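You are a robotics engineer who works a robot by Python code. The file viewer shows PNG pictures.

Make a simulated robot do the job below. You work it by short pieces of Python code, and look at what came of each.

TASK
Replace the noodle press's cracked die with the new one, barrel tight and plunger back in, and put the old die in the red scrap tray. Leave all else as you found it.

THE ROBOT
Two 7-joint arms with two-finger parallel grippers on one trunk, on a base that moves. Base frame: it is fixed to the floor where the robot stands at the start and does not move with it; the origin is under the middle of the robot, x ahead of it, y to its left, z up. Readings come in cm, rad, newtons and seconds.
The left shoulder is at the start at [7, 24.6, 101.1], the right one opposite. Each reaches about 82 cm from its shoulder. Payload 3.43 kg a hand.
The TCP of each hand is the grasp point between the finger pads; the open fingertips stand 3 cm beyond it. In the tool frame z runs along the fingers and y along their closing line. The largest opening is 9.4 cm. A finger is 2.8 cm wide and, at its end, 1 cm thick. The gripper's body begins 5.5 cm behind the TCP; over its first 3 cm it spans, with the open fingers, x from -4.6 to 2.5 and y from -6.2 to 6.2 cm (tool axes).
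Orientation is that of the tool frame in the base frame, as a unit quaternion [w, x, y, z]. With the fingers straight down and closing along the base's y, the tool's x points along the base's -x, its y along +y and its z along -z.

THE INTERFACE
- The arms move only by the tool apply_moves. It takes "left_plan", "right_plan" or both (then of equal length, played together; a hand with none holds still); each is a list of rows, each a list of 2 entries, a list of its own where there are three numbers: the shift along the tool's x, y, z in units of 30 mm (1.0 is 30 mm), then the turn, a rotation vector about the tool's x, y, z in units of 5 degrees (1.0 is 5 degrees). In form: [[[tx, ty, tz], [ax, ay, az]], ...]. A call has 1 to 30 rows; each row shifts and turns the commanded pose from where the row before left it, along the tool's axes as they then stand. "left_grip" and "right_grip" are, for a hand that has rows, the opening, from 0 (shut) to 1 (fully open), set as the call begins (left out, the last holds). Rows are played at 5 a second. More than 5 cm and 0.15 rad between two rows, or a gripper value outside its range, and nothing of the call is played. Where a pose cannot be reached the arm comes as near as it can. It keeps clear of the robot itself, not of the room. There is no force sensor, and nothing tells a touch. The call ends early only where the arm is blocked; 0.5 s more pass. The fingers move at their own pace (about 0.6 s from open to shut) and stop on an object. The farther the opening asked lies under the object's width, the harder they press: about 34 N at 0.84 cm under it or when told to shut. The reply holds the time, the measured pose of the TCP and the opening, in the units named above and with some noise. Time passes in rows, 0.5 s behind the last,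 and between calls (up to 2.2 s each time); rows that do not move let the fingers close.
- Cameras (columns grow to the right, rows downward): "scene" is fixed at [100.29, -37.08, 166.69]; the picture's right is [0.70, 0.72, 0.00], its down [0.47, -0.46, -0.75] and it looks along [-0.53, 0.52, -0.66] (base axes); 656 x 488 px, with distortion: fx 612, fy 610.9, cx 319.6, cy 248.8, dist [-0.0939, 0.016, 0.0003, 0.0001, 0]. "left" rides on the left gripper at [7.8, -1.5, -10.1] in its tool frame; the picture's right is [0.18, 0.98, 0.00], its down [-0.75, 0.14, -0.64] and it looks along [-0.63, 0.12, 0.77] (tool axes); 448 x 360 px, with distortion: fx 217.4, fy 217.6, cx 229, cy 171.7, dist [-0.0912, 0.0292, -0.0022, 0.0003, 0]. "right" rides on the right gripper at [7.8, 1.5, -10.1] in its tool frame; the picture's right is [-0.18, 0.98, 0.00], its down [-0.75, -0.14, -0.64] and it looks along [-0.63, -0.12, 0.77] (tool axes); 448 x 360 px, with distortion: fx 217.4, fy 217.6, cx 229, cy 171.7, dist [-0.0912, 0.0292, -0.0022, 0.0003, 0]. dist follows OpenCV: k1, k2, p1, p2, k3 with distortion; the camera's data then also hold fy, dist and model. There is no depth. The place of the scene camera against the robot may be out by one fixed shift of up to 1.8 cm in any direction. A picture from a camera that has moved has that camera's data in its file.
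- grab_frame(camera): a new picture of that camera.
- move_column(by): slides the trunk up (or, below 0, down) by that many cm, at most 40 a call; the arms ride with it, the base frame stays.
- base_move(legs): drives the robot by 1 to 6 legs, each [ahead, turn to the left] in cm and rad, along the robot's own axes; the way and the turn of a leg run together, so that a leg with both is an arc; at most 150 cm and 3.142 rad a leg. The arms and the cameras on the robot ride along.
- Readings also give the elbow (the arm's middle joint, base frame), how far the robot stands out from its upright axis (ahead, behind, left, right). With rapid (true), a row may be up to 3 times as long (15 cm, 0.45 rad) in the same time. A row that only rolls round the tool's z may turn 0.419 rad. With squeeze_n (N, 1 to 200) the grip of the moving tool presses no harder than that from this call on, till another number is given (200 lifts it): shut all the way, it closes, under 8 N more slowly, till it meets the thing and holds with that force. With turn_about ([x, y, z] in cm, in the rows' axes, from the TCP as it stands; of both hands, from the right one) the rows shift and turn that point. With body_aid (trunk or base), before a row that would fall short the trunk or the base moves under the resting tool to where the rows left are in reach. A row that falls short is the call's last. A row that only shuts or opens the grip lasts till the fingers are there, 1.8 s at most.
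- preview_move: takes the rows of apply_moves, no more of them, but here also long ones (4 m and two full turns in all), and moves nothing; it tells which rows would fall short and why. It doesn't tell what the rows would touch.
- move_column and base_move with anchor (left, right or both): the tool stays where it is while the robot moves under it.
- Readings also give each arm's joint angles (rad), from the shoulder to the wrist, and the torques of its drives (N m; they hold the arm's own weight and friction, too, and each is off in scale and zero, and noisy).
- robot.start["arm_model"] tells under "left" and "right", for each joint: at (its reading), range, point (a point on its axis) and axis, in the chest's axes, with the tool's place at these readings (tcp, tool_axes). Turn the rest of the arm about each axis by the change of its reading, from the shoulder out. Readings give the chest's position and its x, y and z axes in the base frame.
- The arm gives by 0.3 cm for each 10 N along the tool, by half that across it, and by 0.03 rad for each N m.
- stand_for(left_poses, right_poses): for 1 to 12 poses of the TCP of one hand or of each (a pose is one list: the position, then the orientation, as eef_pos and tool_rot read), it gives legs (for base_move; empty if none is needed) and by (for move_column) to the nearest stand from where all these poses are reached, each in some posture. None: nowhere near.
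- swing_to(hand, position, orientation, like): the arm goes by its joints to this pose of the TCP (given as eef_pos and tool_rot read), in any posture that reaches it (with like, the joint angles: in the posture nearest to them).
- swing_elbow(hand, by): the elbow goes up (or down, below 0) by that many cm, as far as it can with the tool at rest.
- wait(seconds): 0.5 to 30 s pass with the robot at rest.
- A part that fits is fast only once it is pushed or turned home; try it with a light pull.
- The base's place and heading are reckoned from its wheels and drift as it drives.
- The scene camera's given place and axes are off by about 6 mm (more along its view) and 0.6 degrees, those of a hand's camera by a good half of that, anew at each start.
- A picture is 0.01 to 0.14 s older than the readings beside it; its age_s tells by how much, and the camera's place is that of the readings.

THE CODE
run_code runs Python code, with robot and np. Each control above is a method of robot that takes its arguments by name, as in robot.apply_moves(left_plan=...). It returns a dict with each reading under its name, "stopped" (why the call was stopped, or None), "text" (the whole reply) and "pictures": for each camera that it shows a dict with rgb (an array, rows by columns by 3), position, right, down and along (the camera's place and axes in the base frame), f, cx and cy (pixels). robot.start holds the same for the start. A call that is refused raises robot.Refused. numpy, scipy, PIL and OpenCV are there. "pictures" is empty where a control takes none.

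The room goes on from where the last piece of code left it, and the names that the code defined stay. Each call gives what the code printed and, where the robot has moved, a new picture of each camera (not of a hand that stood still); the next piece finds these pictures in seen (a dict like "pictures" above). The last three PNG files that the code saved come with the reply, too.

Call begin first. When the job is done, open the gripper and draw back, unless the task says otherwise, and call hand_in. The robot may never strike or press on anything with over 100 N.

Request:
begin()

```text
The code runs in /workdir/runs/start0.
t: 0.0
left_eef_pos: [41.71, 21.79, 127.2]
left_tool_rot: [0.001, 0.0, 1.0, -0.002]
left_width: 9.4
left_joint angles: [2.927, 0.321, 0.661, 1.059, 1.41, 2.861, 2.26]
left_joint torques: [9.26, -1.56, 2.08, -5.6, 0.04, 0.13, 0.0]
left_elbow: [15.24, 31.9, 127.96]
right_eef_pos: [39.07, -16.13, 120.68]
right_tool_rot: [0.001, -0.001, 1.0, 0.0]
right_width: 9.39
right_joint angles: [2.96, 0.428, 0.81, 1.44, 0.44, -2.367, 1.559]
right_joint torques: [8.33, -0.98, 3.65, -6.11, 0.12, 0.04, -0.06]
right_elbow: [13.99, -34.67, 127.42]
trunk travel left (down, up): [-59.1, 24.9]
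robot x, y, heading: [0.15, -0.06, 0.001]
stands out: [47.7, 27.2, 39.7, 42.7]
chest position: [0.11, 0.03, 101.16]
chest axes: [[1.0, 0.0, -0.0001], [0.0, 1.0, 0.0], [0.0001, 0.0, 1.0]]
at 0 s; pictures: scene, right, left
```

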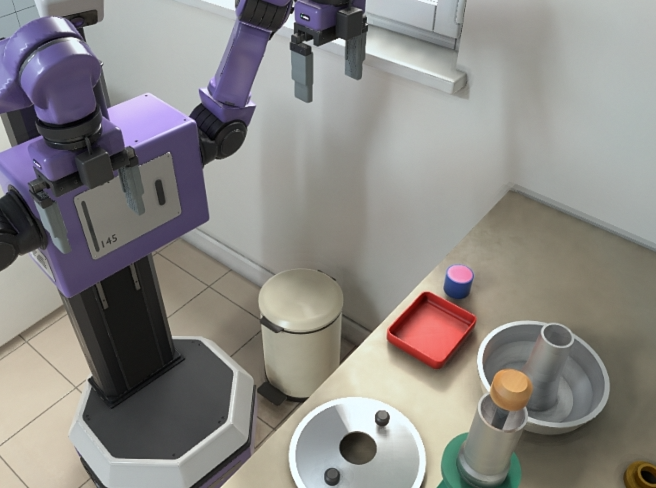

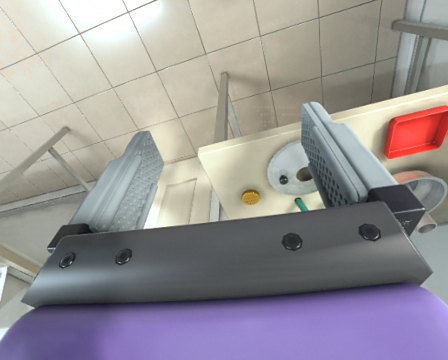

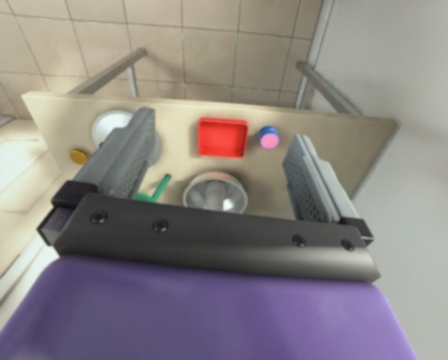

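```python
import numpy as np, cv2, json
from PIL import Image
print(robot.start.keys())
for k,v in robot.start.items():
    if k not in('pictures','text'): print(k, v)
for c,p in robot.start['pictures'].items():
    print(c, {k:(v if k!='rgb' else v.shape) for k,v in p.items()})
im=robot.start['pictures']['scene']['rgb']
Image.fromarray(im[240:,260:]).resize((396*3,248*3),Image.LANCZOS).save('a.png')
```

```text
dict_keys(['stopped', 'text', 't', 'left_eef_pos', 'left_tool_rot', 'left_width', 'left_joint angles', 'left_joint torques', 'left_elbow', 'right_eef_pos', 'right_tool_rot', 'right_width', 'right_joint angles', 'right_joint torques', 'right_elbow', 'trunk travel left (down, up)', 'robot x, y, heading', 'stands out', 'chest position', 'chest axes', 'pictures', 'arm_model'])
stopped None
t 0.0
left_eef_pos [41.71, 21.79, 127.2]
left_tool_rot [0.001, 0.0, 1.0, -0.002]
left_width 9.4
left_joint angles [2.927, 0.321, 0.661, 1.059, 1.41, 2.861, 2.26]
left_joint torques [9.26, -1.56, 2.08, -5.6, 0.04, 0.13, 0.0]
left_elbow [15.24, 31.9, 127.96]
right_eef_pos [39.07, -16.13, 120.68]
right_tool_rot [0.001, -0.001, 1.0, 0.0]
right_width 9.39
right_joint angles [2.96, 0.428, 0.81, 1.44, 0.44, -2.367, 1.559]
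right_joint torques [8.33, -0.98, 3.65, -6.11, 0.12, 0.04, -0.06]
right_elbow [13.99, -34.67, 127.42]
trunk travel left (down, up) [-59.1, 24.9]
robot x, y, heading [0.15, -0.06, 0.001]
stands out [47.7, 27.2, 39.7, 42.7]
chest position [0.11, 0.03, 101.16]
chest axes [[1.0, 0.0, -0.0001], [0.0, 1.0, 0.0], [0.0001, 0.0, 1.0]]
arm_model {'left': {'at': [2.92657, 0.32044, 0.66061, 1.05924, 1.40988, 2.8599, 2.26107], 'range': [[-1.15192, 2.96706], [-0.40143, 2.56563], [-2.56563, 2.56563], [0.03491, 2.51327], [-2.86234, 2.86234], [-2.86234, 2.86234], [-3.00197, 3.00197]], 'point': [[6.99, 17.71, 0.01], [6.99, 24.63, 0.01], [8.75, 27.36, 8.06], [15.26, 32.02, 26.92], [23.25, 29.89, 34.33], [41.62, 21.85, 45.06], [41.63, 21.84, 39.56]], 'axis': [[0.0, -1.0, 0.0], [-0.977, 0.0, 0.2133], [-0.2025, -0.3149, -0.9273], [0.5465, 0.7494, -0.3738], [-0.8077, 0.3536, -0.4717], [-0.669, 0.5513, 0.4985], [-0.0014, 0.0013, 1.0]], 'slides': [False, False, False, False, False, False, False], 'tcp': [41.65, 21.82, 26.06], 'tool_axes': [[-1.0, -0.001, -0.0014], [-0.001, 1.0, -0.0013], [0.0014, -0.0013, -1.0]]}, 'right': {'at': [2.96008, 0.42813, 0.81071, 1.43955, 0.44, -2.36632, 1.55928], 'range': [[-1.15192, 2.96706], [-0.40143, 2.56563], [-2.56563, 2.56563], [0.03491, 2.51327], [-2.86234, 2.86234], [-2.86234, 2.86234], [-3.00197, 3.00197]], 'point': [[6.99, -17.71, 0.01], [6.99, -24.63, 0.01], [8.42, -28.24, 7.78], [13.91, -34.7, 26.42], [22.11, -29.76, 32.06], [39.1, -16.13, 38.6], [39.12, -16.13, 33.1]], 'axis': [[0.0, -1.0, 0.0], [0.9836, 0.0, -0.1804], [0.1641, -0.4152, 0.8948], [-0.6612, 0.6268, 0.4122], [0.7472, 0.5993, 0.2873], [0.8671, -0.0076, -0.4981], [0.0024, 0.0002, -1.0]], 'slides': [False, False, False, False, False, False, False], 'tcp': [39.15, -16.12, 19.6], 'tool_axes': [[-1.0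, -0.0027, -0.0023], [-0.0027, 1.0, 0.0002], [0.0024, 0.0002, -1.0]]}}
scene {'position': array([100.29, -37.08, 166.69]), 'right': array([0.6991, 0.7151, 0.    ]), 'down': array([ 0.4749, -0.4643, -0.7476]), 'along': array([-0.5346,  0.5226, -0.6642]), 'f': 612.0, 'cx': 319.6, 'cy': 248.8, 'fy': 610.9, 'dist': array([-0.0939,  0.016 ,  0.0003,  0.0001,  0.    ]), 'model': 'radial', 'age_s': 0.095, 'rgb': (488, 656, 3)}
right {'position': array([ 31.48, -14.69, 130.83]), 'right': array([0.1827, 0.9832, 0.0019]), 'down': array([ 0.7526, -0.1411,  0.6432]), 'along': array([ 0.6327, -0.1161, -0.7657]), 'f': 217.4, 'cx': 229.0, 'cy': 171.7, 'fy': 217.6, 'dist': array([-0.0912,  0.0292, -0.0022,  0.0003,  0.    ]), 'model': 'radial', 'age_s': 0.1, 'rgb': (360, 448, 3)}
left {'position': array([ 33.84,  20.42, 137.21]), 'right': array([-0.1854,  0.9826, -0.0028]), 'down': array([0.7521, 0.1438, 0.6431]), 'along': array([ 0.6324,  0.1171, -0.7657]), 'f': 217.4, 'cx': 229.0, 'cy': 171.7, 'fy': 217.6, 'dist': array([-0.0912,  0.0292, -0.0022,  0.0003,  0.    ]), 'model': 'radial', 'age_s': 0.117, 'rgb': (360, 448, 3)}
at 0 s; pictures: a.png
```

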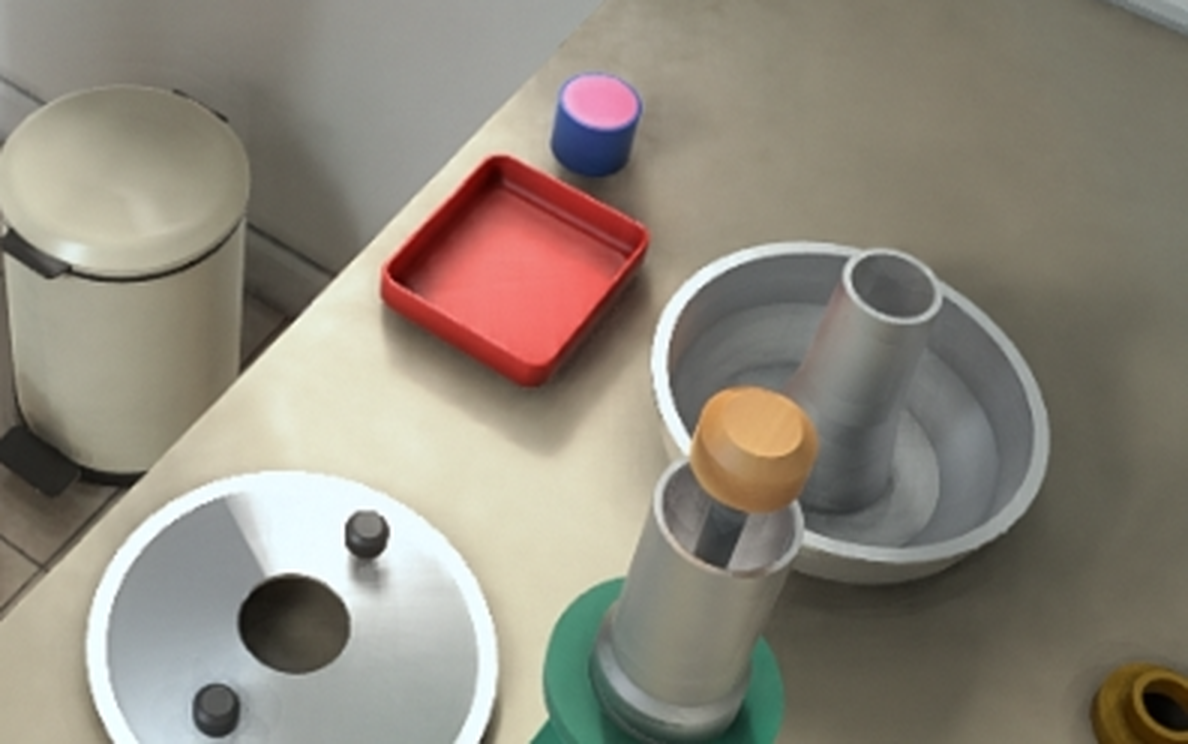

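```python
from scipy.spatial.transform import Rotation as Rot
def q2R(q): return Rot.from_quat([q[1],q[2],q[3],q[0]]).as_matrix()
def R2q(R):
    q=Rot.from_matrix(R).as_quat(); return [float(q[3]),float(q[0]),float(q[1]),float(q[2])]
def Kof(p): return np.array([[p['f'],0,p['cx']],[0,p.get('fy',p['f']),p['cy']],[0,0,1.]])
def Cof(p): return np.array([p['right'],p['down'],p['along']],float)
def ray(p,u,v):
    xy=cv2.undistortPointsIter(np.array([[[u,v]]],float),Kof(p),np.array(p['dist'],float),None,None,(3,100,1e-9))[0,0]
    d=Cof(p).T@np.array([xy[0],xy[1],1.]); return np.array(p['position'],float),d/np.linalg.norm(d)
def onz(p,u,v,z):
    o,d=ray(p,u,v); return o+d*(z-o[2])/d[2]
def proj(p,X):
    X=np.atleast_2d(np.array(X,float)); c=(X-p['position'])@Cof(p).T
    uv,_=cv2.projectPoints(c,np.zeros(3),np.zeros(3),Kof(p),np.array(p['dist'],float)); return uv[:,0]
def tri(obs):
    A=np.zeros((3,3));b=np.zeros(3);rs=[]
    for p,u,v in obs:
        o,d=ray(p,u,v);M=np.eye(3)-np.outer(d,d);A+=M;b+=M@o;rs.append((o,M))
    X=np.linalg.solve(A,b); return X,[round(float(np.linalg.norm(M@(X-o))),2) for o,M in rs]
def crop(p,x0,y0,x1,y1,s,name,grid=False):
    im=p['rgb'] if isinstance(p,dict) else p
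    I=Image.fromarray(im[y0:y1,x0:x1]).resize(((x1-x0)*s,(y1-y0)*s),Image.BICUBIC)
    I.save(name); return I
S0=robot.start['pictures']
print(tri([(S0['scene'],460,273),(S0['left'],269,140)]))
print(tri([(S0['scene'],358,448),(S0['right'],304,174)]))
print(tri([(S0['scene'],332,474),(S0['right'],283,180)]))
print(tri([(S0['scene'],557,335),(S0['right'],427,227)]))
crop(S0['right'],180,80,448,240,4,'a.png');crop(S0['left'],0,70,420,240,3,'b.png')
```

```text
(array([61.01931252, 36.1493891 , 90.02681667]), [0.55, 0.55])
(array([71.4478936 , -1.60713909, 88.01305415]), [0.36, 0.36])
(array([71.90349929, -7.30970845, 88.66117876]), [0.32, 0.32])
(array([ 83.84670146,  26.46884106, 100.45590885]), [0.14, 0.14])
at 0 s; pictures: a.png, b.png
```

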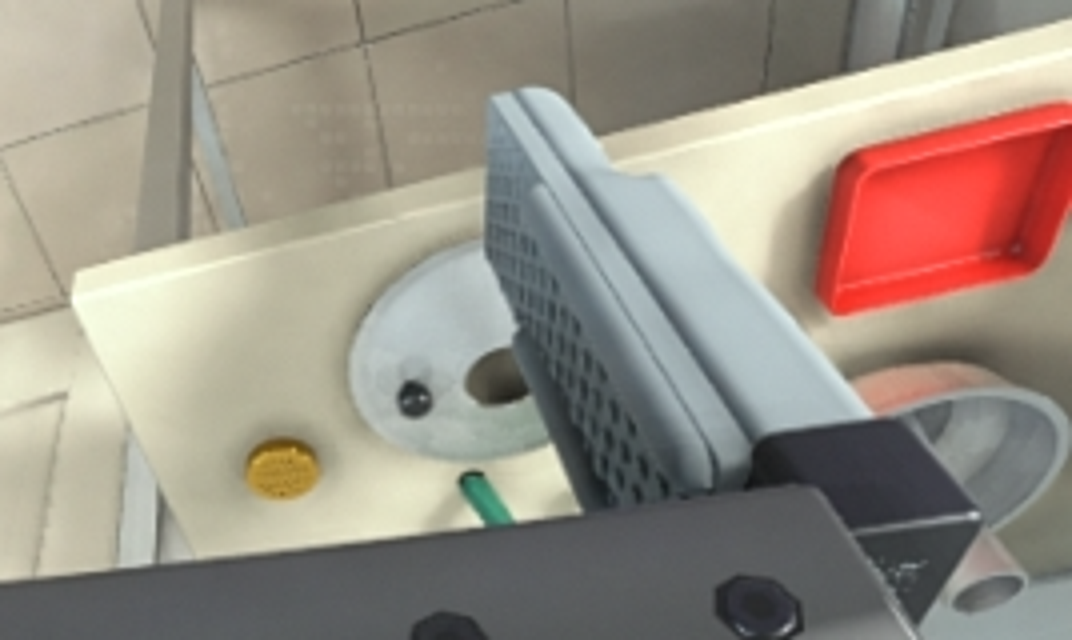

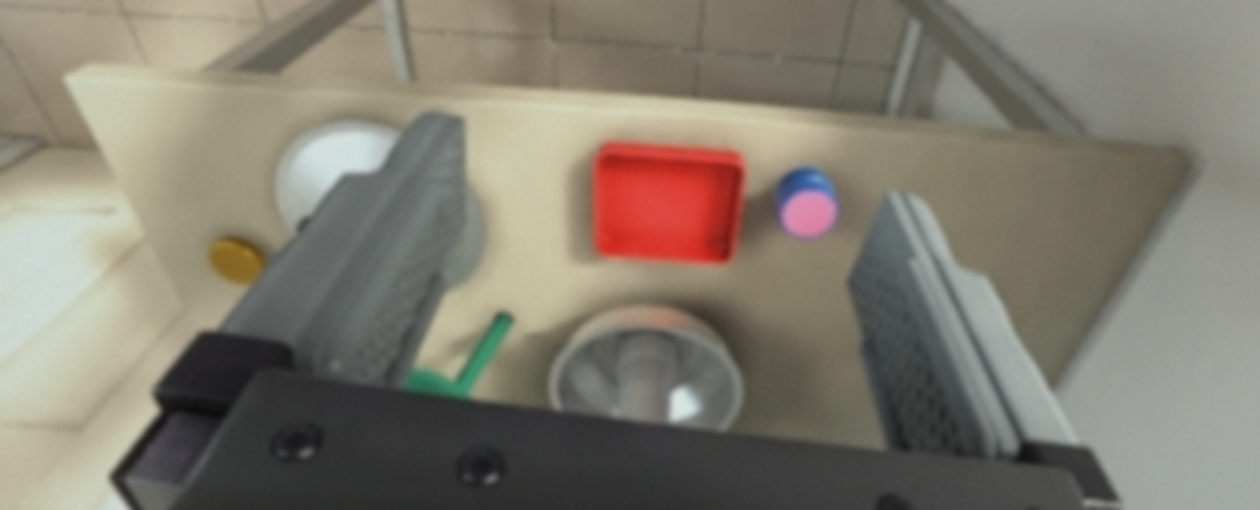

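```python
last=dict(robot.start)
def upd(r):
    global last
    last.update({k:v for k,v in r.items() if k!='pictures'}); 
    if r.get('stopped'): print('STOPPED:',r['stopped'])
    return r
def pose(h): return np.array(last[h+'_eef_pos'],float), q2R(last[h+'_tool_rot'])
def rows_between(p0,R0,p1,R1,step=3.0,ang=0.12,n=None):
    rv=Rot.from_matrix(R0.T@R1).as_rotvec()
    if n is None: n=max(1,int(np.ceil(np.linalg.norm(p1-p0)/step)),int(np.ceil(np.linalg.norm(rv)/ang)))
    rows=[];R=R0.copy()
    for i in range(n):
        d=R.T@((p1-p0)/n)
        rows.append([[float(x) for x in d/3.0],[float(x) for x in np.degrees(rv/n)/5]])
        R=R@Rot.from_rotvec(rv/n).as_matrix()
    return rows
Z=[[0,0,0],[0,0,0]]
def play(h,rows,grip=None,**kw):
    r=None
    for i in range(0,len(rows),30):
        a={h+'_plan':rows[i:i+30]}
        if grip is not None: a[h+'_grip']=grip
        r=upd(robot.apply_moves(**a,**kw))
        if r['stopped']: break
    return r
def st(h):
    p,R=pose(h); print(h,'pos',p.round(2),'x',R[:,0].round(3),'z',R[:,2].round(3),'w',last[h+'_width'],'q',last[h+'_joint angles'],'tau',last[h+'_joint torques'],'elbow',last[h+'_elbow'])
def go(h,p1,R1=None,step=3.0,ang=0.12,grip=None,show=True,**kw):
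    p0,R0=pose(h)
    if R1 is None: R1=R0
    r=play(h,rows_between(p0,R0,np.array(p1,float),R1,step,ang),grip,**kw)
    p,R=pose(h)
    if show: print('err',(p-np.array(p1)).round(2),np.degrees(Rot.from_matrix(R@R1.T).as_rotvec()).round(1)); st(h)
    return r
def prev(h,p1,R1=None):
    p0,R0=pose(h)
    if R1 is None: R1=R0
    r=robot.preview_move(**{h+'_plan':rows_between(p0,R0,np.array(p1,float),R1,4.5,0.14)[:30]}); print(r['text']); return r
RD=np.array([[-1,0,0],[0,1,0],[0,0,-1.]])
def Rz(d): return Rot.from_euler('z',d,degrees=True).as_matrix()
def Ry(d): return Rot.from_euler('y',d,degrees=True).as_matrix()
def Rx(d): return Rot.from_euler('x',d,degrees=True).as_matrix()
def ori(yaw=0,pitch=0,roll=0):
    # fingers down; pitch>0 lifts the fingers towards 'ahead'; yaw about base z; roll about tool z
    return Rz(yaw)@Ry(-pitch)@RD@Rz(roll)
print(ori(0,30))
prev('right',[55,-14,122],ori(10,30))
```

```text
[[-0.8660254  0.         0.5      ]
 [ 0.         1.         0.       ]
 [-0.5        0.        -0.8660254]]
every row is in reach
at 0 s; pictures: scene
```

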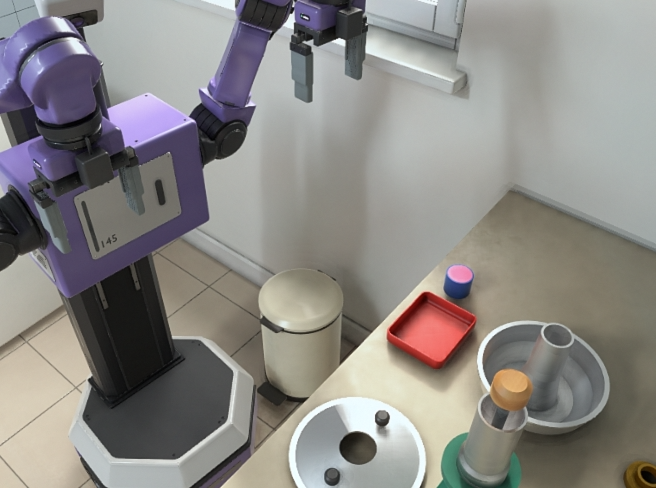

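```python
r=go('right',[58,-12,122],ori(15,28))
V={}
V['r1']=robot.grab_frame(camera='right')['pictures']['right']
crop(V['r1'],0,0,448,260,3,'a.png')
```

```text
err [ 0.1   0.21 -0.27] [ 0.   0.2 -0.1]
right pos [ 58.1  -11.79 121.73] x [-0.855 -0.227 -0.466] z [ 0.45   0.122 -0.885] w 9.39 q [2.484, 0.321, 1.197, 0.998, -0.401, -1.878, 0.979] tau [13.64, 0.53, 5.22, -4.19, -0.11, 0.3, -0.08] elbow [25.11, -31.1, 122.82]
at 2 s; pictures: scene, right, a.png
```

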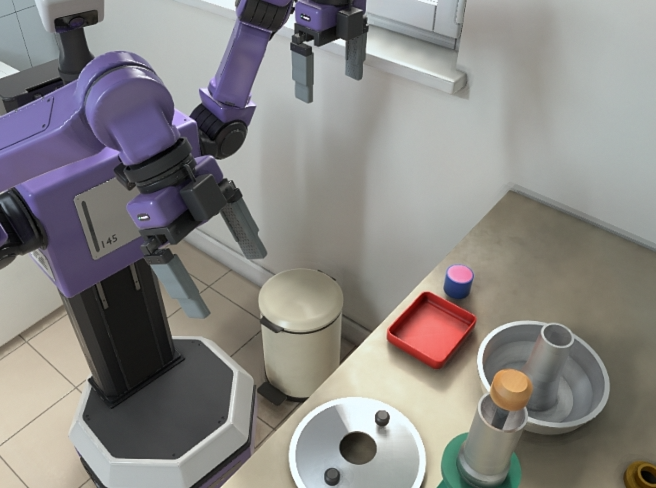

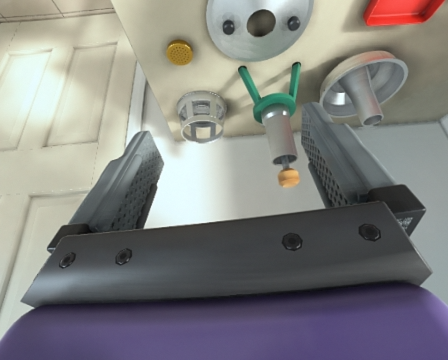

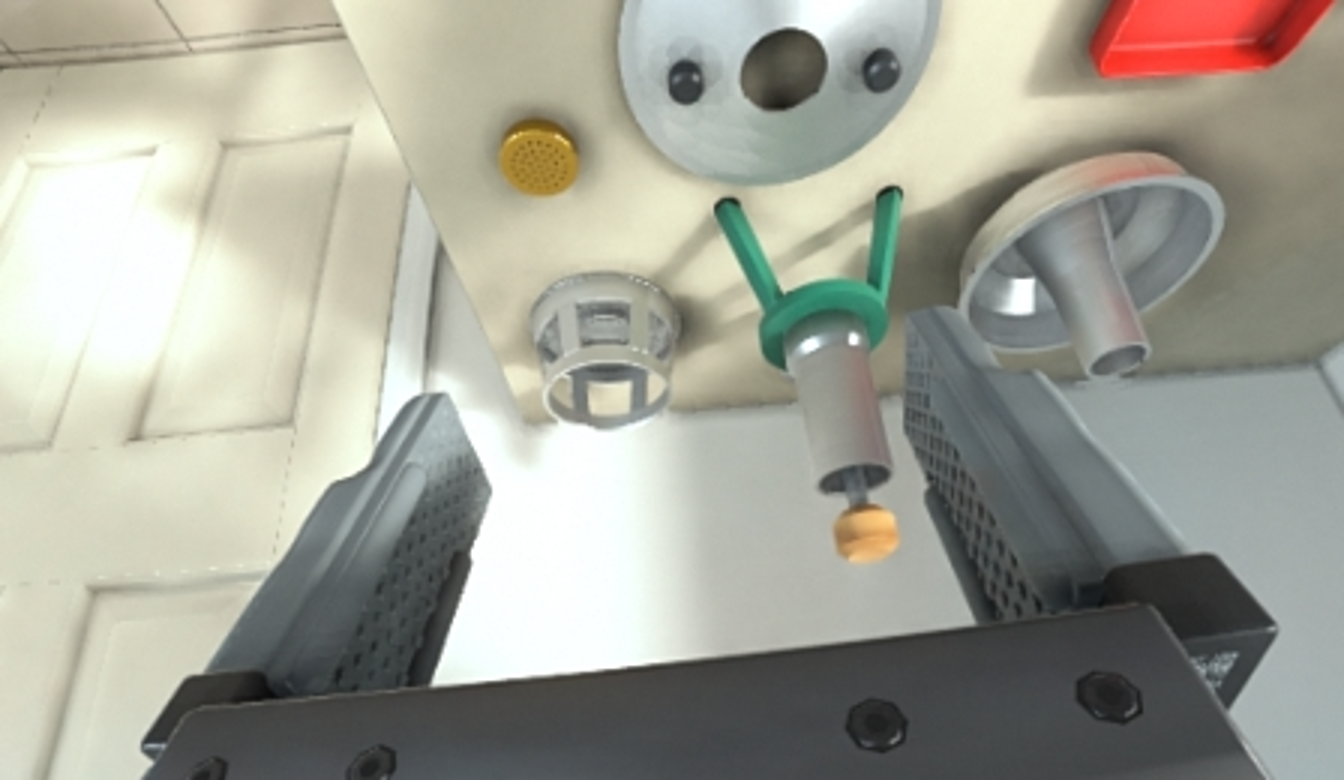

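```python
p=V['r1'];sc=S0['scene']
print('knob',tri([(sc,511,388),(p,289,178)]))
print('barrel top',tri([(sc,503,412),(p,285,159)]))
print('die',tri([(S0['right'],251,197),(p,180,53),(S0['left'],79,157)]))
print('foot R',tri([(S0['right'],298,200),(p,242.5,68)]))
print('foot L',tri([(S0['left'],168,177),(p,297,64)]))
for z in (84,85,86): print(z,onz(p,242.5,67,z),onz(p,297,63,z),onz(p,180,52,z+1.5), onz(p,202,105,z))
Image.fromarray(p['rgb'][0:220,140:420][::-1,::-1]).resize((280*4,220*4),Image.BICUBIC).save('a.png')
```

```text
knob (array([ 87.11165409,   4.49036924, 112.21009743]), [0.18, 0.18])
barrel top (array([ 87.18960153,   4.48593807, 107.75110098]), [0.16, 0.16])
die (array([ 78.23053318, -16.91768524,  86.9436715 ]), [0.21, 0.25, 0.07])
foot R (array([79.57079926, -3.87965284, 89.4101923 ]), [0.19, 0.19])
foot L (array([81.27258947,  9.72155059, 86.14339559]), [0.38, 0.38])
84 [83.96833465 -2.7645471  84.        ] [82.2663938  10.63042413 84.        ] [ 78.92542897 -17.22370668  85.5       ] [ 97.81964996 -12.73919202  84.        ]
85 [83.10263582 -3.01415112 85.        ] [81.44022902 10.06967096 85.        ] [ 78.14984704 -17.13432746  86.5       ] [ 96.63220165 -12.75709697  85.        ]
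86 [82.23693699 -3.26375513 86.        ] [80.61406424  9.50891778 86.        ] [ 77.37426512 -17.04494824  87.5       ] [ 95.44475333 -12.77500191  86.        ]
at 2 s; pictures: a.png
```

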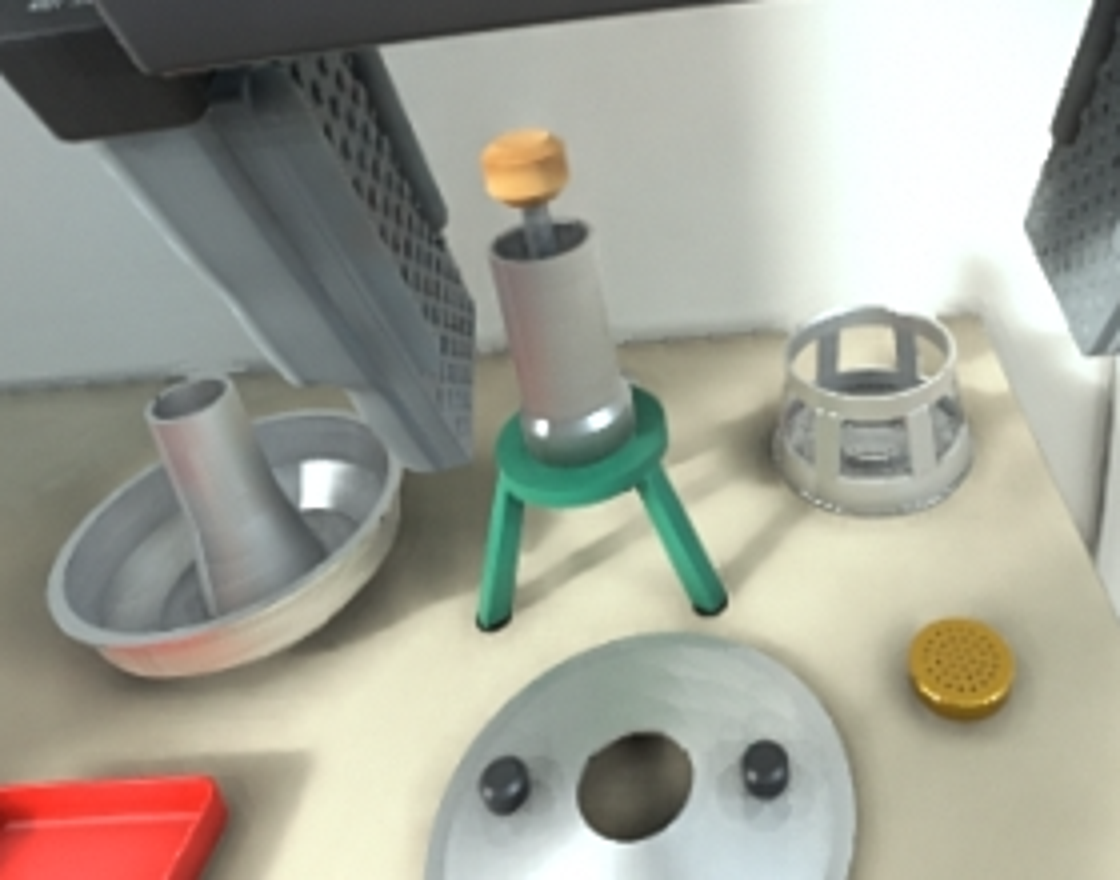

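```python
pr=S0['right'];pl=S0['left']
print('edge scene',[onz(sc,u,v,85.3).round(1) for u,v in[(222,487),(380,326),(512,188),(655,250)]])
print('edge right',[onz(pr,u,v,85.3).round(1) for u,v in[(199,155),(300,130),(440,94)]])
print('edge left',[onz(pl,u,v,85.3).round(1) for u,v in[(23,96),(200,104),(396,124)]])
print('legs',onz(pr,224,74,0),onz(pr,395,25,0),onz(pl,142,51,0),onz(pl,301,66,0))
print('brass',onz(sc,642,474,88))
print('bin',onz(sc,301,300,30),onz(sc,270,392,2))
print('base front',onz(sc,255,400,15),onz(sc,250,380,22),onz(sc,235,450,22), 'chest', onz(sc,205,220,92))
print('tray',[onz(sc,u,v,88).round(1) for u,v in[(388,331),(425,292),(476,318),(437,362)]])
print('back',[onz(p,u,v,85.3).round(1) for u,v in[(176,141),(300,131),(440,122)]])
```

```text
edge scene [array([ 61.3, -18.2,  85.3]), array([56.8, 20.2, 85.3]), array([50.5, 73. , 85.3]), array([83.2, 76. , 85.3])]
edge right [array([ 62.2, -28.2,  85.3]), array([59.5, -2.6, 85.3]), array([55.7, 28.6, 85.3])]
edge left [array([ 62. , -28. ,  85.3]), array([56.5, 17.2, 85.3]), array([51.5, 70.2, 85.3])]
legs [ 66.75094714 -23.93677822   0.        ] [57.31830126 69.24954802  0.        ] [ 67.4112251  -24.79093777   0.        ] [58.38617184 68.34893084  0.        ]
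brass [102.80359349  23.87222254  88.        ]
bin [ 3.25219719 49.7802403  30.        ] [ 6.29948152 32.45923083  2.        ]
base front [12.78977215 21.94483652 15.        ] [10.56174908 22.60519082 22.        ] [25.17646291  5.34899792 22.        ] chest [18.5166956  11.64078806 92.        ]
tray [array([60. , 18.5, 88. ]), array([58.6, 30.2, 88. ]), array([68.7, 31.6, 88. ]), array([69.8, 19.1, 88. ])]
back [array([115.5, -22.4,  85.3]), array([110.6,  22.7,  85.3]), array([105.1,  80.6,  85.3])]
at 2 s; pictures: none, as the robot has not moved
```

```python
r=go('right',[45,-14,122],ori(15,28))
r=upd(robot.base_move(legs=[[24,0]]))
print(r['text'])
```

```text
err [-0.09 -0.25  0.23] [0.1 0.  0.1]
right pos [ 44.91 -14.25 122.23] x [-0.853 -0.228 -0.47 ] z [ 0.453  0.124 -0.883] w 9.39 q [2.742, 0.648, 1.23, 1.566, -0.323, -1.934, 1.255] tau [9.23, -2.82, 5.07, -5.42, -0.1, 0.09, -0.03] elbow [17.24, -39.5, 123.51]
STOPPED: stopped in leg 1: the robot was blocked (the scanner: something stands in the base's way); the commanded pose is now the measured one
t: 6.1
left_eef_pos: [42.55, 21.82, 127.2]
left_tool_rot: [0.001, 0.0, 1.0, -0.002]
left_width: 9.4
left_joint angles: [2.925, 0.321, 0.661, 1.059, 1.41, 2.859, 2.264]
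left_joint torques: [9.24, -0.92, 2.12, -5.71, 0.0, 0.11, 0.01]
left_elbow: [16.01, 32.24, 127.79]
right_eef_pos: [45.82, -14.16, 122.23]
right_tool_rot: [0.239, -0.127, 0.962, 0.034]
right_width: 9.39
right_joint angles: [2.74, 0.644, 1.23, 1.562, -0.319, -1.937, 1.255]
right_joint torques: [9.2, -2.37, 5.27, -5.23, -0.17, 0.17, -0.06]
right_elbow: [18.47, -39.74, 123.35]
trunk travel left (down, up): [-59.2, 24.8]
robot x, y, heading: [0.83, -0.08, 0.001]
stands out: [48.8, 27.2, 39.7, 47.4]
chest position: [0.89, -0.0, 101.11]
chest axes: [[1.0, 0.0002, -0.0001], [-0.0002, 1.0, 0.0], [0.0001, 0.0, 1.0]]
stopped in leg 1: the robot was blocked (the scanner: something stands in the base's way); the commanded pose is now the measured one
at 6 s; pictures: scene, right, left
```

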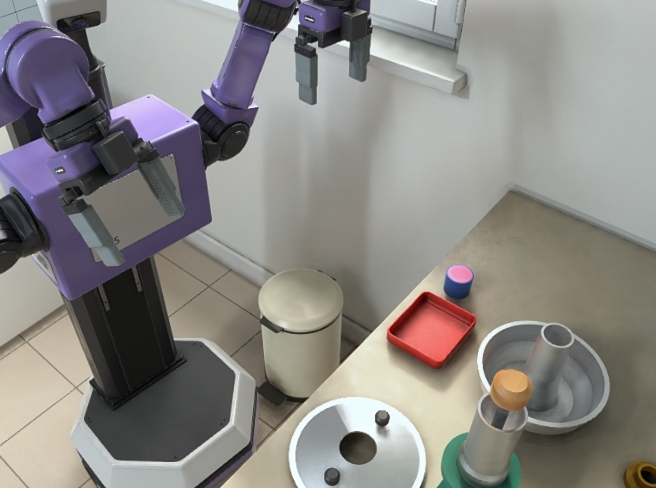

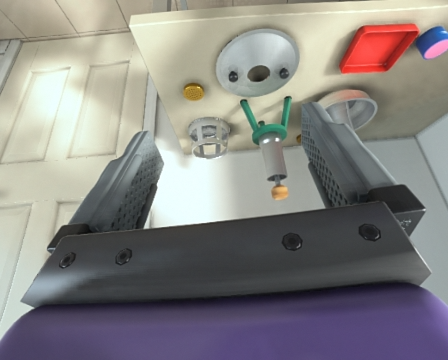

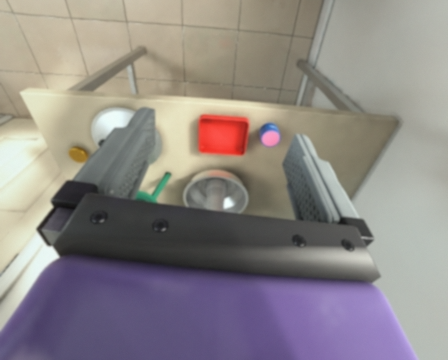

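```python
r=go('right',[45,-10,118],ori(0,-25))
V['r2']=robot.grab_frame(camera='right')['pictures']['right']
crop(V['r2'],0,0,448,260,3,'a.png')
crop(seen['scene'],40,250,400,488,3,'b.png')
```

```text
err [ 0.08 -0.78  0.95] [ 1.  -7.8  1.9]
right pos [ 45.08 -10.78 118.95] x [-0.954 -0.037  0.296] z [-0.297  0.004 -0.955] w 9.39 q [2.747, 0.016, 0.515, 1.004, 1.241, -2.868, 1.751] tau [11.8, 3.34, 1.69, -6.4, 0.16, 0.13, -0.06] elbow [20.99, -23.66, 126.83]
at 8 s; pictures: scene, right, a.png, b.png
```

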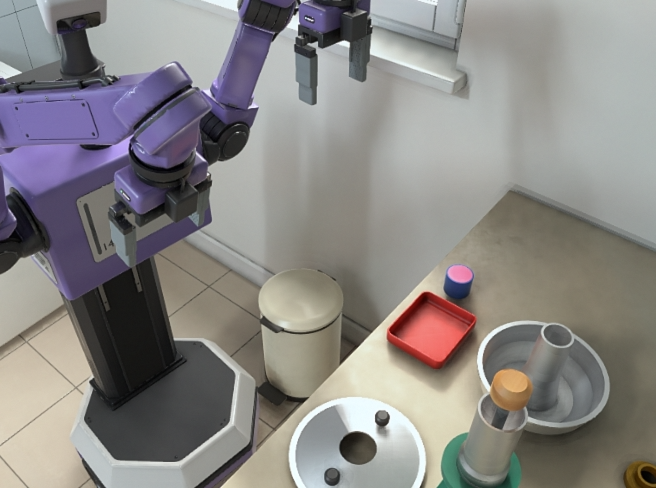

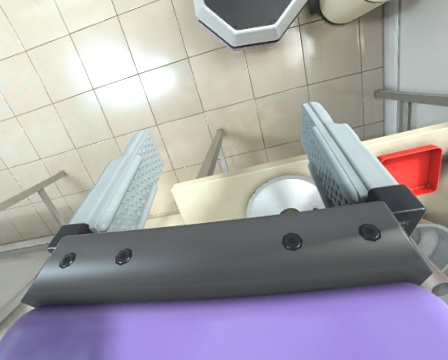

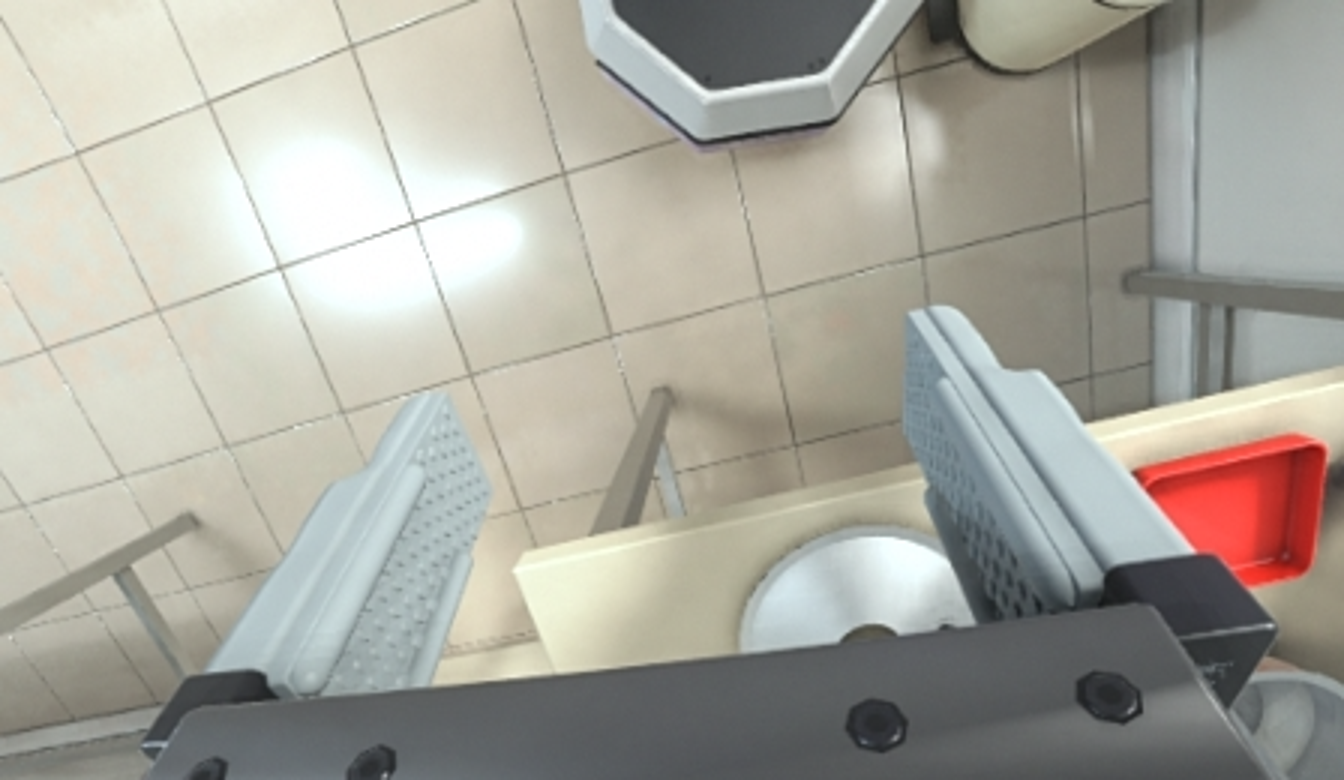

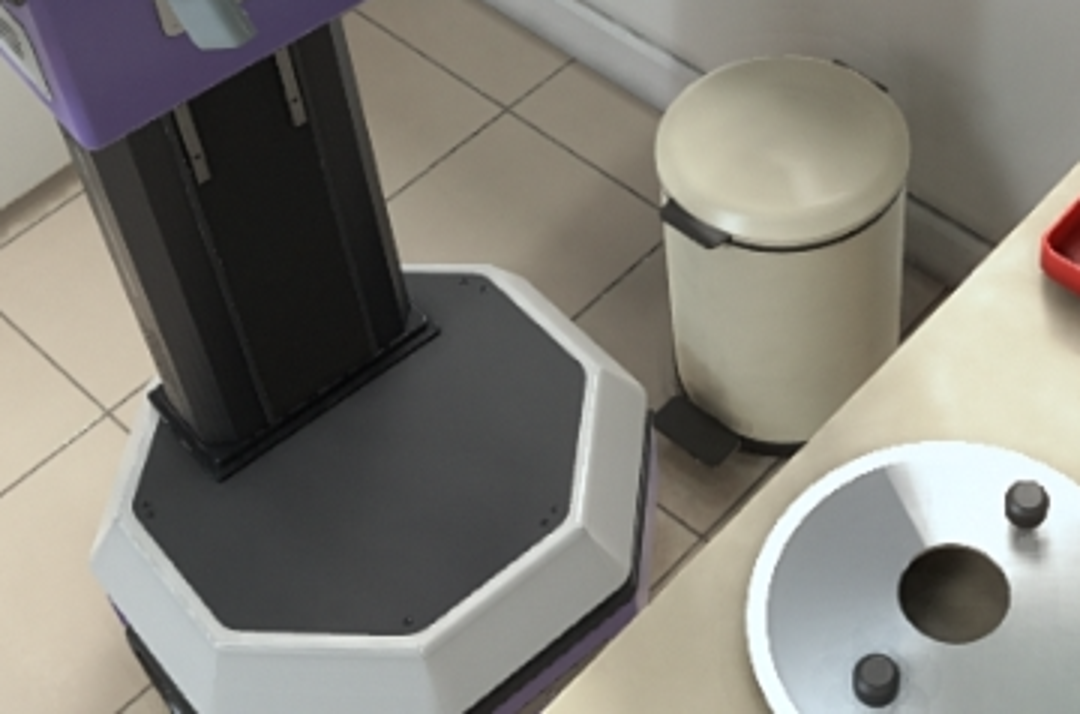

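```python
p=V['r2'];sc=seen['scene']
for n,(u,v) in dict(pedal_a=(40+655/3,250+422/3),pedal_b=(40+712/3,250+462/3),pedal_c=(40+737/3,250+438/3)).items():
    print(n,[onz(sc,u,v,z).round(1) for z in (2,4)])
print('pedal',tri([(sc,40+712/3,250+462/3),(p,932/3,41/3)]))
print('bin bottom',onz(p,1010/3,72/3,0),onz(p,965/3,40/3,0))
print('base corners',tri([(sc,40+635/3,250+585/3),(p,838/3,118/3)]),tri([(sc,40+582/3,250+525/3),(p,828/3,73/3)]),tri([(sc,40+420/3,250+640/3),(p,708/3,97/3)]))
print([onz(p,u/3,v/3,15).round(1) for u,v in [(700,150),(832,128),(597,65),(920,10)]])
```

```text
pedal_a [array([ 3.3, 30.1,  2. ]), array([ 4.5, 29.3,  4. ])]
pedal_b [array([11.4, 31.1,  2. ]), array([12.5, 30.3,  4. ])]
pedal_c [array([11., 35.,  2.]), array([12. , 34.2,  4. ])]
pedal (array([14.39756835, 28.92403054,  7.56412934]), [0.11, 0.11])
bin bottom [19.21295953 44.7022777   0.        ] [13.39032372 37.00002855  0.        ]
base corners (array([24.90530467, 11.10804395, 17.57839859]), [0.24, 0.24]) (array([19.87056309,  9.35668191, 23.48018129]), [0.08, 0.08]) (array([20.92330688, -8.18901949, 26.418974  ]), [0.13, 0.13])
[array([ 26.1, -10.2,  15. ]), array([25.9, 10.8, 15. ]), array([ 11.7, -24.3,  15. ]), array([11.7, 25. , 15. ])]
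at 8 s; pictures: none, as the robot has not moved
```

```python
r=go('right',[45,-14,122],ori(10,20))
r=upd(robot.base_move(legs=[[0,-0.3],[12,0]]))
print(r['text'])
```

```text
err [ 0.03  0.02 -0.15] [-0.1  0.1 -0.5]
right pos [ 45.03 -13.98 121.85] x [-0.927 -0.156 -0.34 ] z [ 0.335  0.056 -0.94 ] w 9.39 q [2.967, 0.44, 0.857, 1.475, -0.009, -1.906, 1.152] tau [8.64, -0.61, 3.94, -6.02, -0.13, 0.23, -0.11] elbow [14.38, -35.0, 127.49]
STOPPED: stopped in leg 1: the robot was blocked (the scanner: something stands in the base's way); the commanded pose is now the measured one
t: 12.2
left_eef_pos: [42.82, 21.28, 127.1]
left_tool_rot: [0.002, 0.006, 1.0, -0.001]
left_width: 9.4
left_joint angles: [2.927, 0.318, 0.658, 1.056, 1.408, 2.862, 2.257]
left_joint torques: [8.9, -1.44, 2.33, -5.93, 0.0, 0.08, -0.04]
left_elbow: [16.62, 31.77, 127.9]
right_eef_pos: [44.67, -14.58, 121.78]
right_tool_rot: [0.171, -0.074, 0.982, 0.013]
right_width: 9.39
right_joint angles: [2.967, 0.44, 0.855, 1.473, -0.007, -1.908, 1.152]
right_joint torques: [8.27, -0.8, 3.8, -6.34, -0.07, 0.16, -0.06]
right_elbow: [14.04, -35.09, 127.34]
trunk travel left (down, up): [-59.1, 24.9]
robot x, y, heading: [1.23, 0.12, -0.009]
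stands out: [47.7, 27.2, 39.6, 42.9]
chest position: [0.91, -0.07, 101.02]
chest axes: [[0.9999, -0.0138, -0.0001], [0.0138, 0.9999, 0.0], [0.0001, 0.0, 1.0]]
stopped in leg 1: the robot was blocked (the scanner: something stands in the base's way); the commanded pose is now the measured one
at 12 s; pictures: scene, right, left
```

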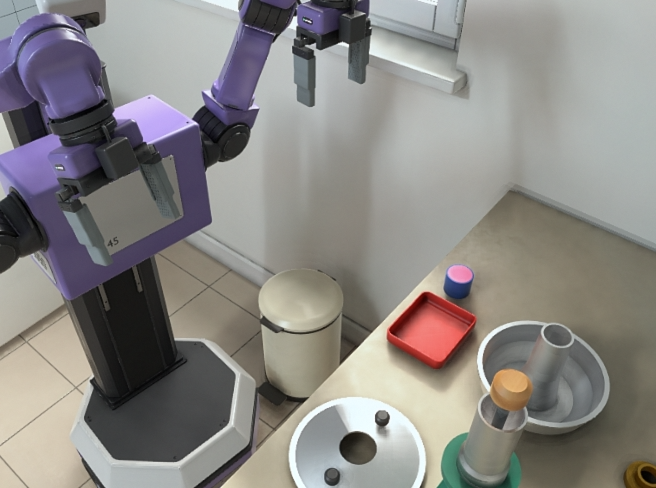

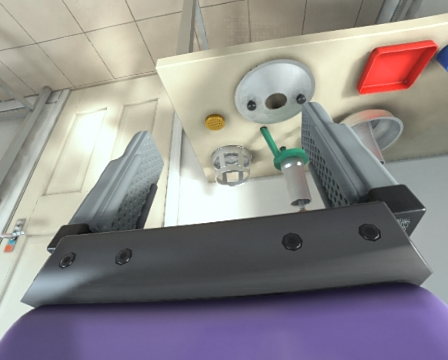

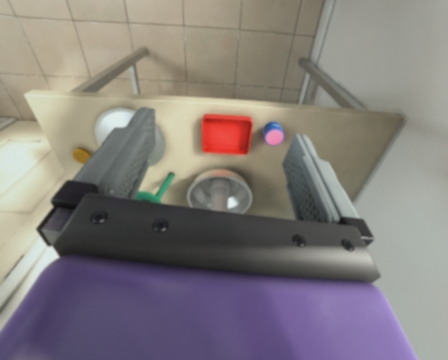

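```python
sc=seen['scene']
for u,v in [(0,345),(60,310),(185,235),(270,282),(0,400),(0,487),(60,487),(75,380),(130,400)]:
    print((u,v),onz(sc,u,v,0).round(1))
crop(sc,0,0,330,488,2,'b.png')
```

```text
(0, 345) [-76.6 -23.7   0. ]
(60, 310) [-77.1   0.4   0. ]
(185, 235) [-80.   59.5   0. ]
(270, 282) [-33.4  66.8   0. ]
(0, 400) [-53.7 -33.5   0. ]
(0, 487) [-24.1 -46.5   0. ]
(60, 487) [-11.9 -33.2   0. ]
(75, 380) [-43.8 -11.    0. ]
(130, 400) [-24.   -1.6   0. ]
at 12 s; pictures: b.png
```

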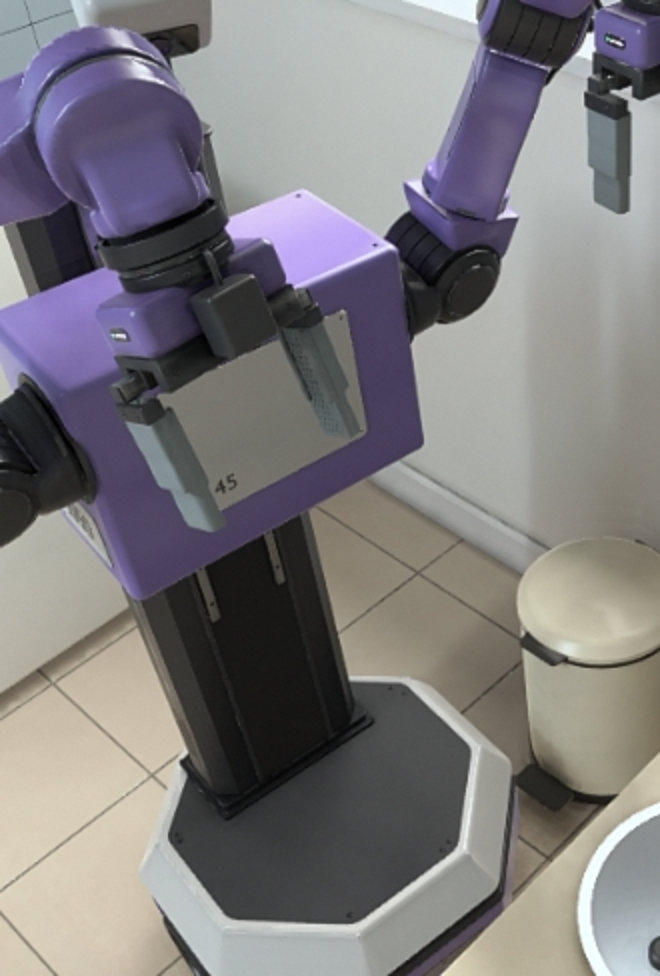

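```python
r=upd(robot.base_move(legs=[[-18,0]]))
print(r['stopped'],r['robot x, y, heading'])
if not r['stopped']:
    r=upd(robot.base_move(legs=[[0,-0.38],[19,0],[0,0.39]]))
    print(r['stopped'],r['robot x, y, heading'])
```

```text
None [-16.73, 0.12, -0.01]
None [0.91, -6.79, 0.006]
at 18 s; pictures: scene, right, left
```

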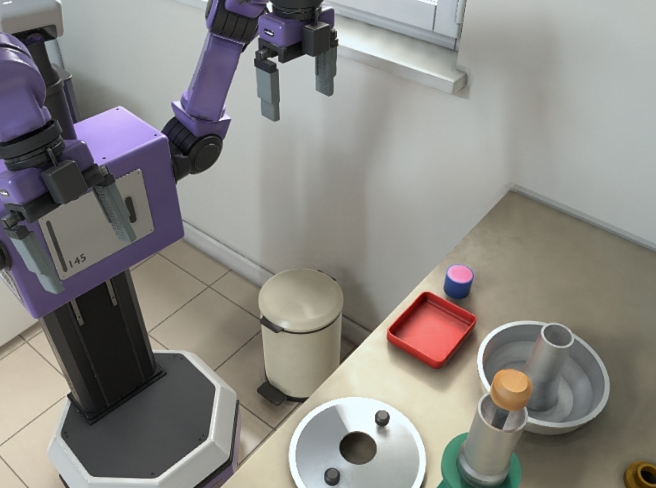

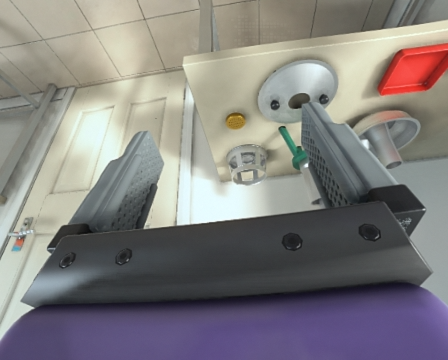

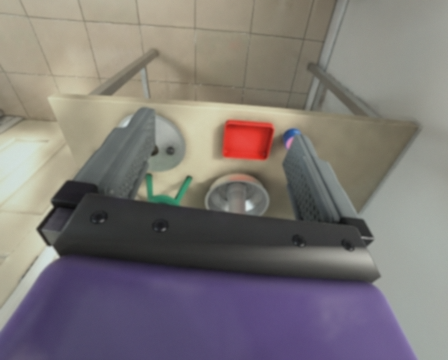

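```python
r=upd(robot.base_move(legs=[[15,0],[12,0.12]]))
print(r['text'])
```

```text
t: 21.0
left_eef_pos: [66.76, 20.77, 127.17]
left_tool_rot: [0.0, -0.06, 0.998, -0.001]
left_width: 9.4
left_joint angles: [2.927, 0.318, 0.658, 1.058, 1.408, 2.864, 2.255]
left_joint torques: [9.52, -1.64, 1.95, -5.9, 0.04, 0.18, -0.04]
left_elbow: [39.21, 27.52, 127.8]
right_eef_pos: [73.38, -14.58, 121.79]
right_tool_rot: [0.169, -0.139, 0.975, 0.025]
right_width: 9.39
right_joint angles: [2.967, 0.438, 0.853, 1.473, -0.007, -1.906, 1.15]
right_joint torques: [8.25, -1.22, 3.79, -6.72, 0.03, 0.05, -0.06]
right_elbow: [45.46, -39.15, 127.38]
trunk travel left (down, up): [-59.1, 24.9]
robot x, y, heading: [27.68, -6.09, 0.119]
stands out: [47.8, 27.2, 39.7, 42.8]
chest position: [27.8, -6.02, 101.06]
chest axes: [[0.9929, 0.1191, -0.0012], [-0.1191, 0.9929, -0.0004], [0.0012, 0.0006, 1.0]]
at 21 s; pictures: scene, right, left
```

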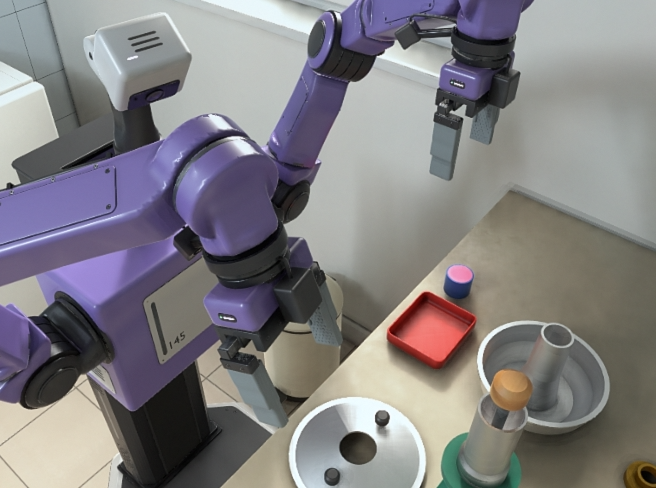

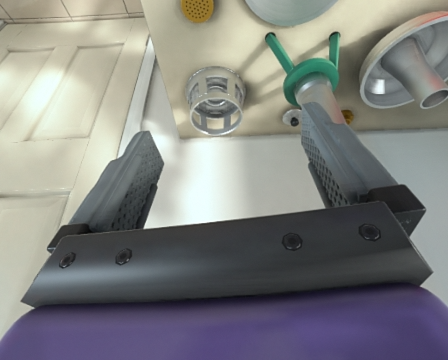

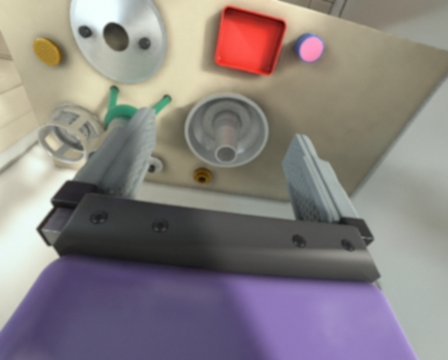

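```python
prev('right',[76,-1,107],ori(20,52))
r=go('right',[72,-3,118],ori(20,45))
r=go('right',[76,-1,107],ori(20,52))
def snap(name,h='right'):
    V[name]=robot.grab_frame(camera=h)['pictures'][h]; return V[name]
def flip(p,x0,y0,x1,y1,s,name):
    Image.fromarray(p['rgb'][y0:y1,x0:x1][::-1,::-1]).resize(((x1-x0)*s,(y1-y0)*s),Image.BICUBIC).save(name)
p=snap('r3'); crop(p,120,0,360,230,4,'a.png')
```

```text
every row is in reach
err [-0.04 -0.18  0.  ] [-0.2 -0.2  0.4]
right pos [ 71.96  -3.18 118.  ] x [-0.661 -0.248 -0.709] z [ 0.665  0.244 -0.706] w 9.39 q [2.791, 0.48, 1.227, 1.815, -0.742, -1.436, 1.456] tau [8.28, 1.6, 4.52, -6.44, -0.49, 0.18, -0.11] elbow [48.93, -39.19, 126.31]
err [ 0.03  0.06 -0.24] [ 0.   0.1 -0.4]
right pos [ 76.03  -0.94 106.76] x [-0.582 -0.207 -0.787] z [ 0.741  0.265 -0.617] w 9.39 q [2.604, 0.454, 1.143, 2.026, -1.288, -1.189, 1.74] tau [9.86, 2.05, 5.99, -5.93, -0.46, -0.16, -0.1] elbow [53.54, -38.12, 124.15]
at 24 s; pictures: scene, right, a.png
```

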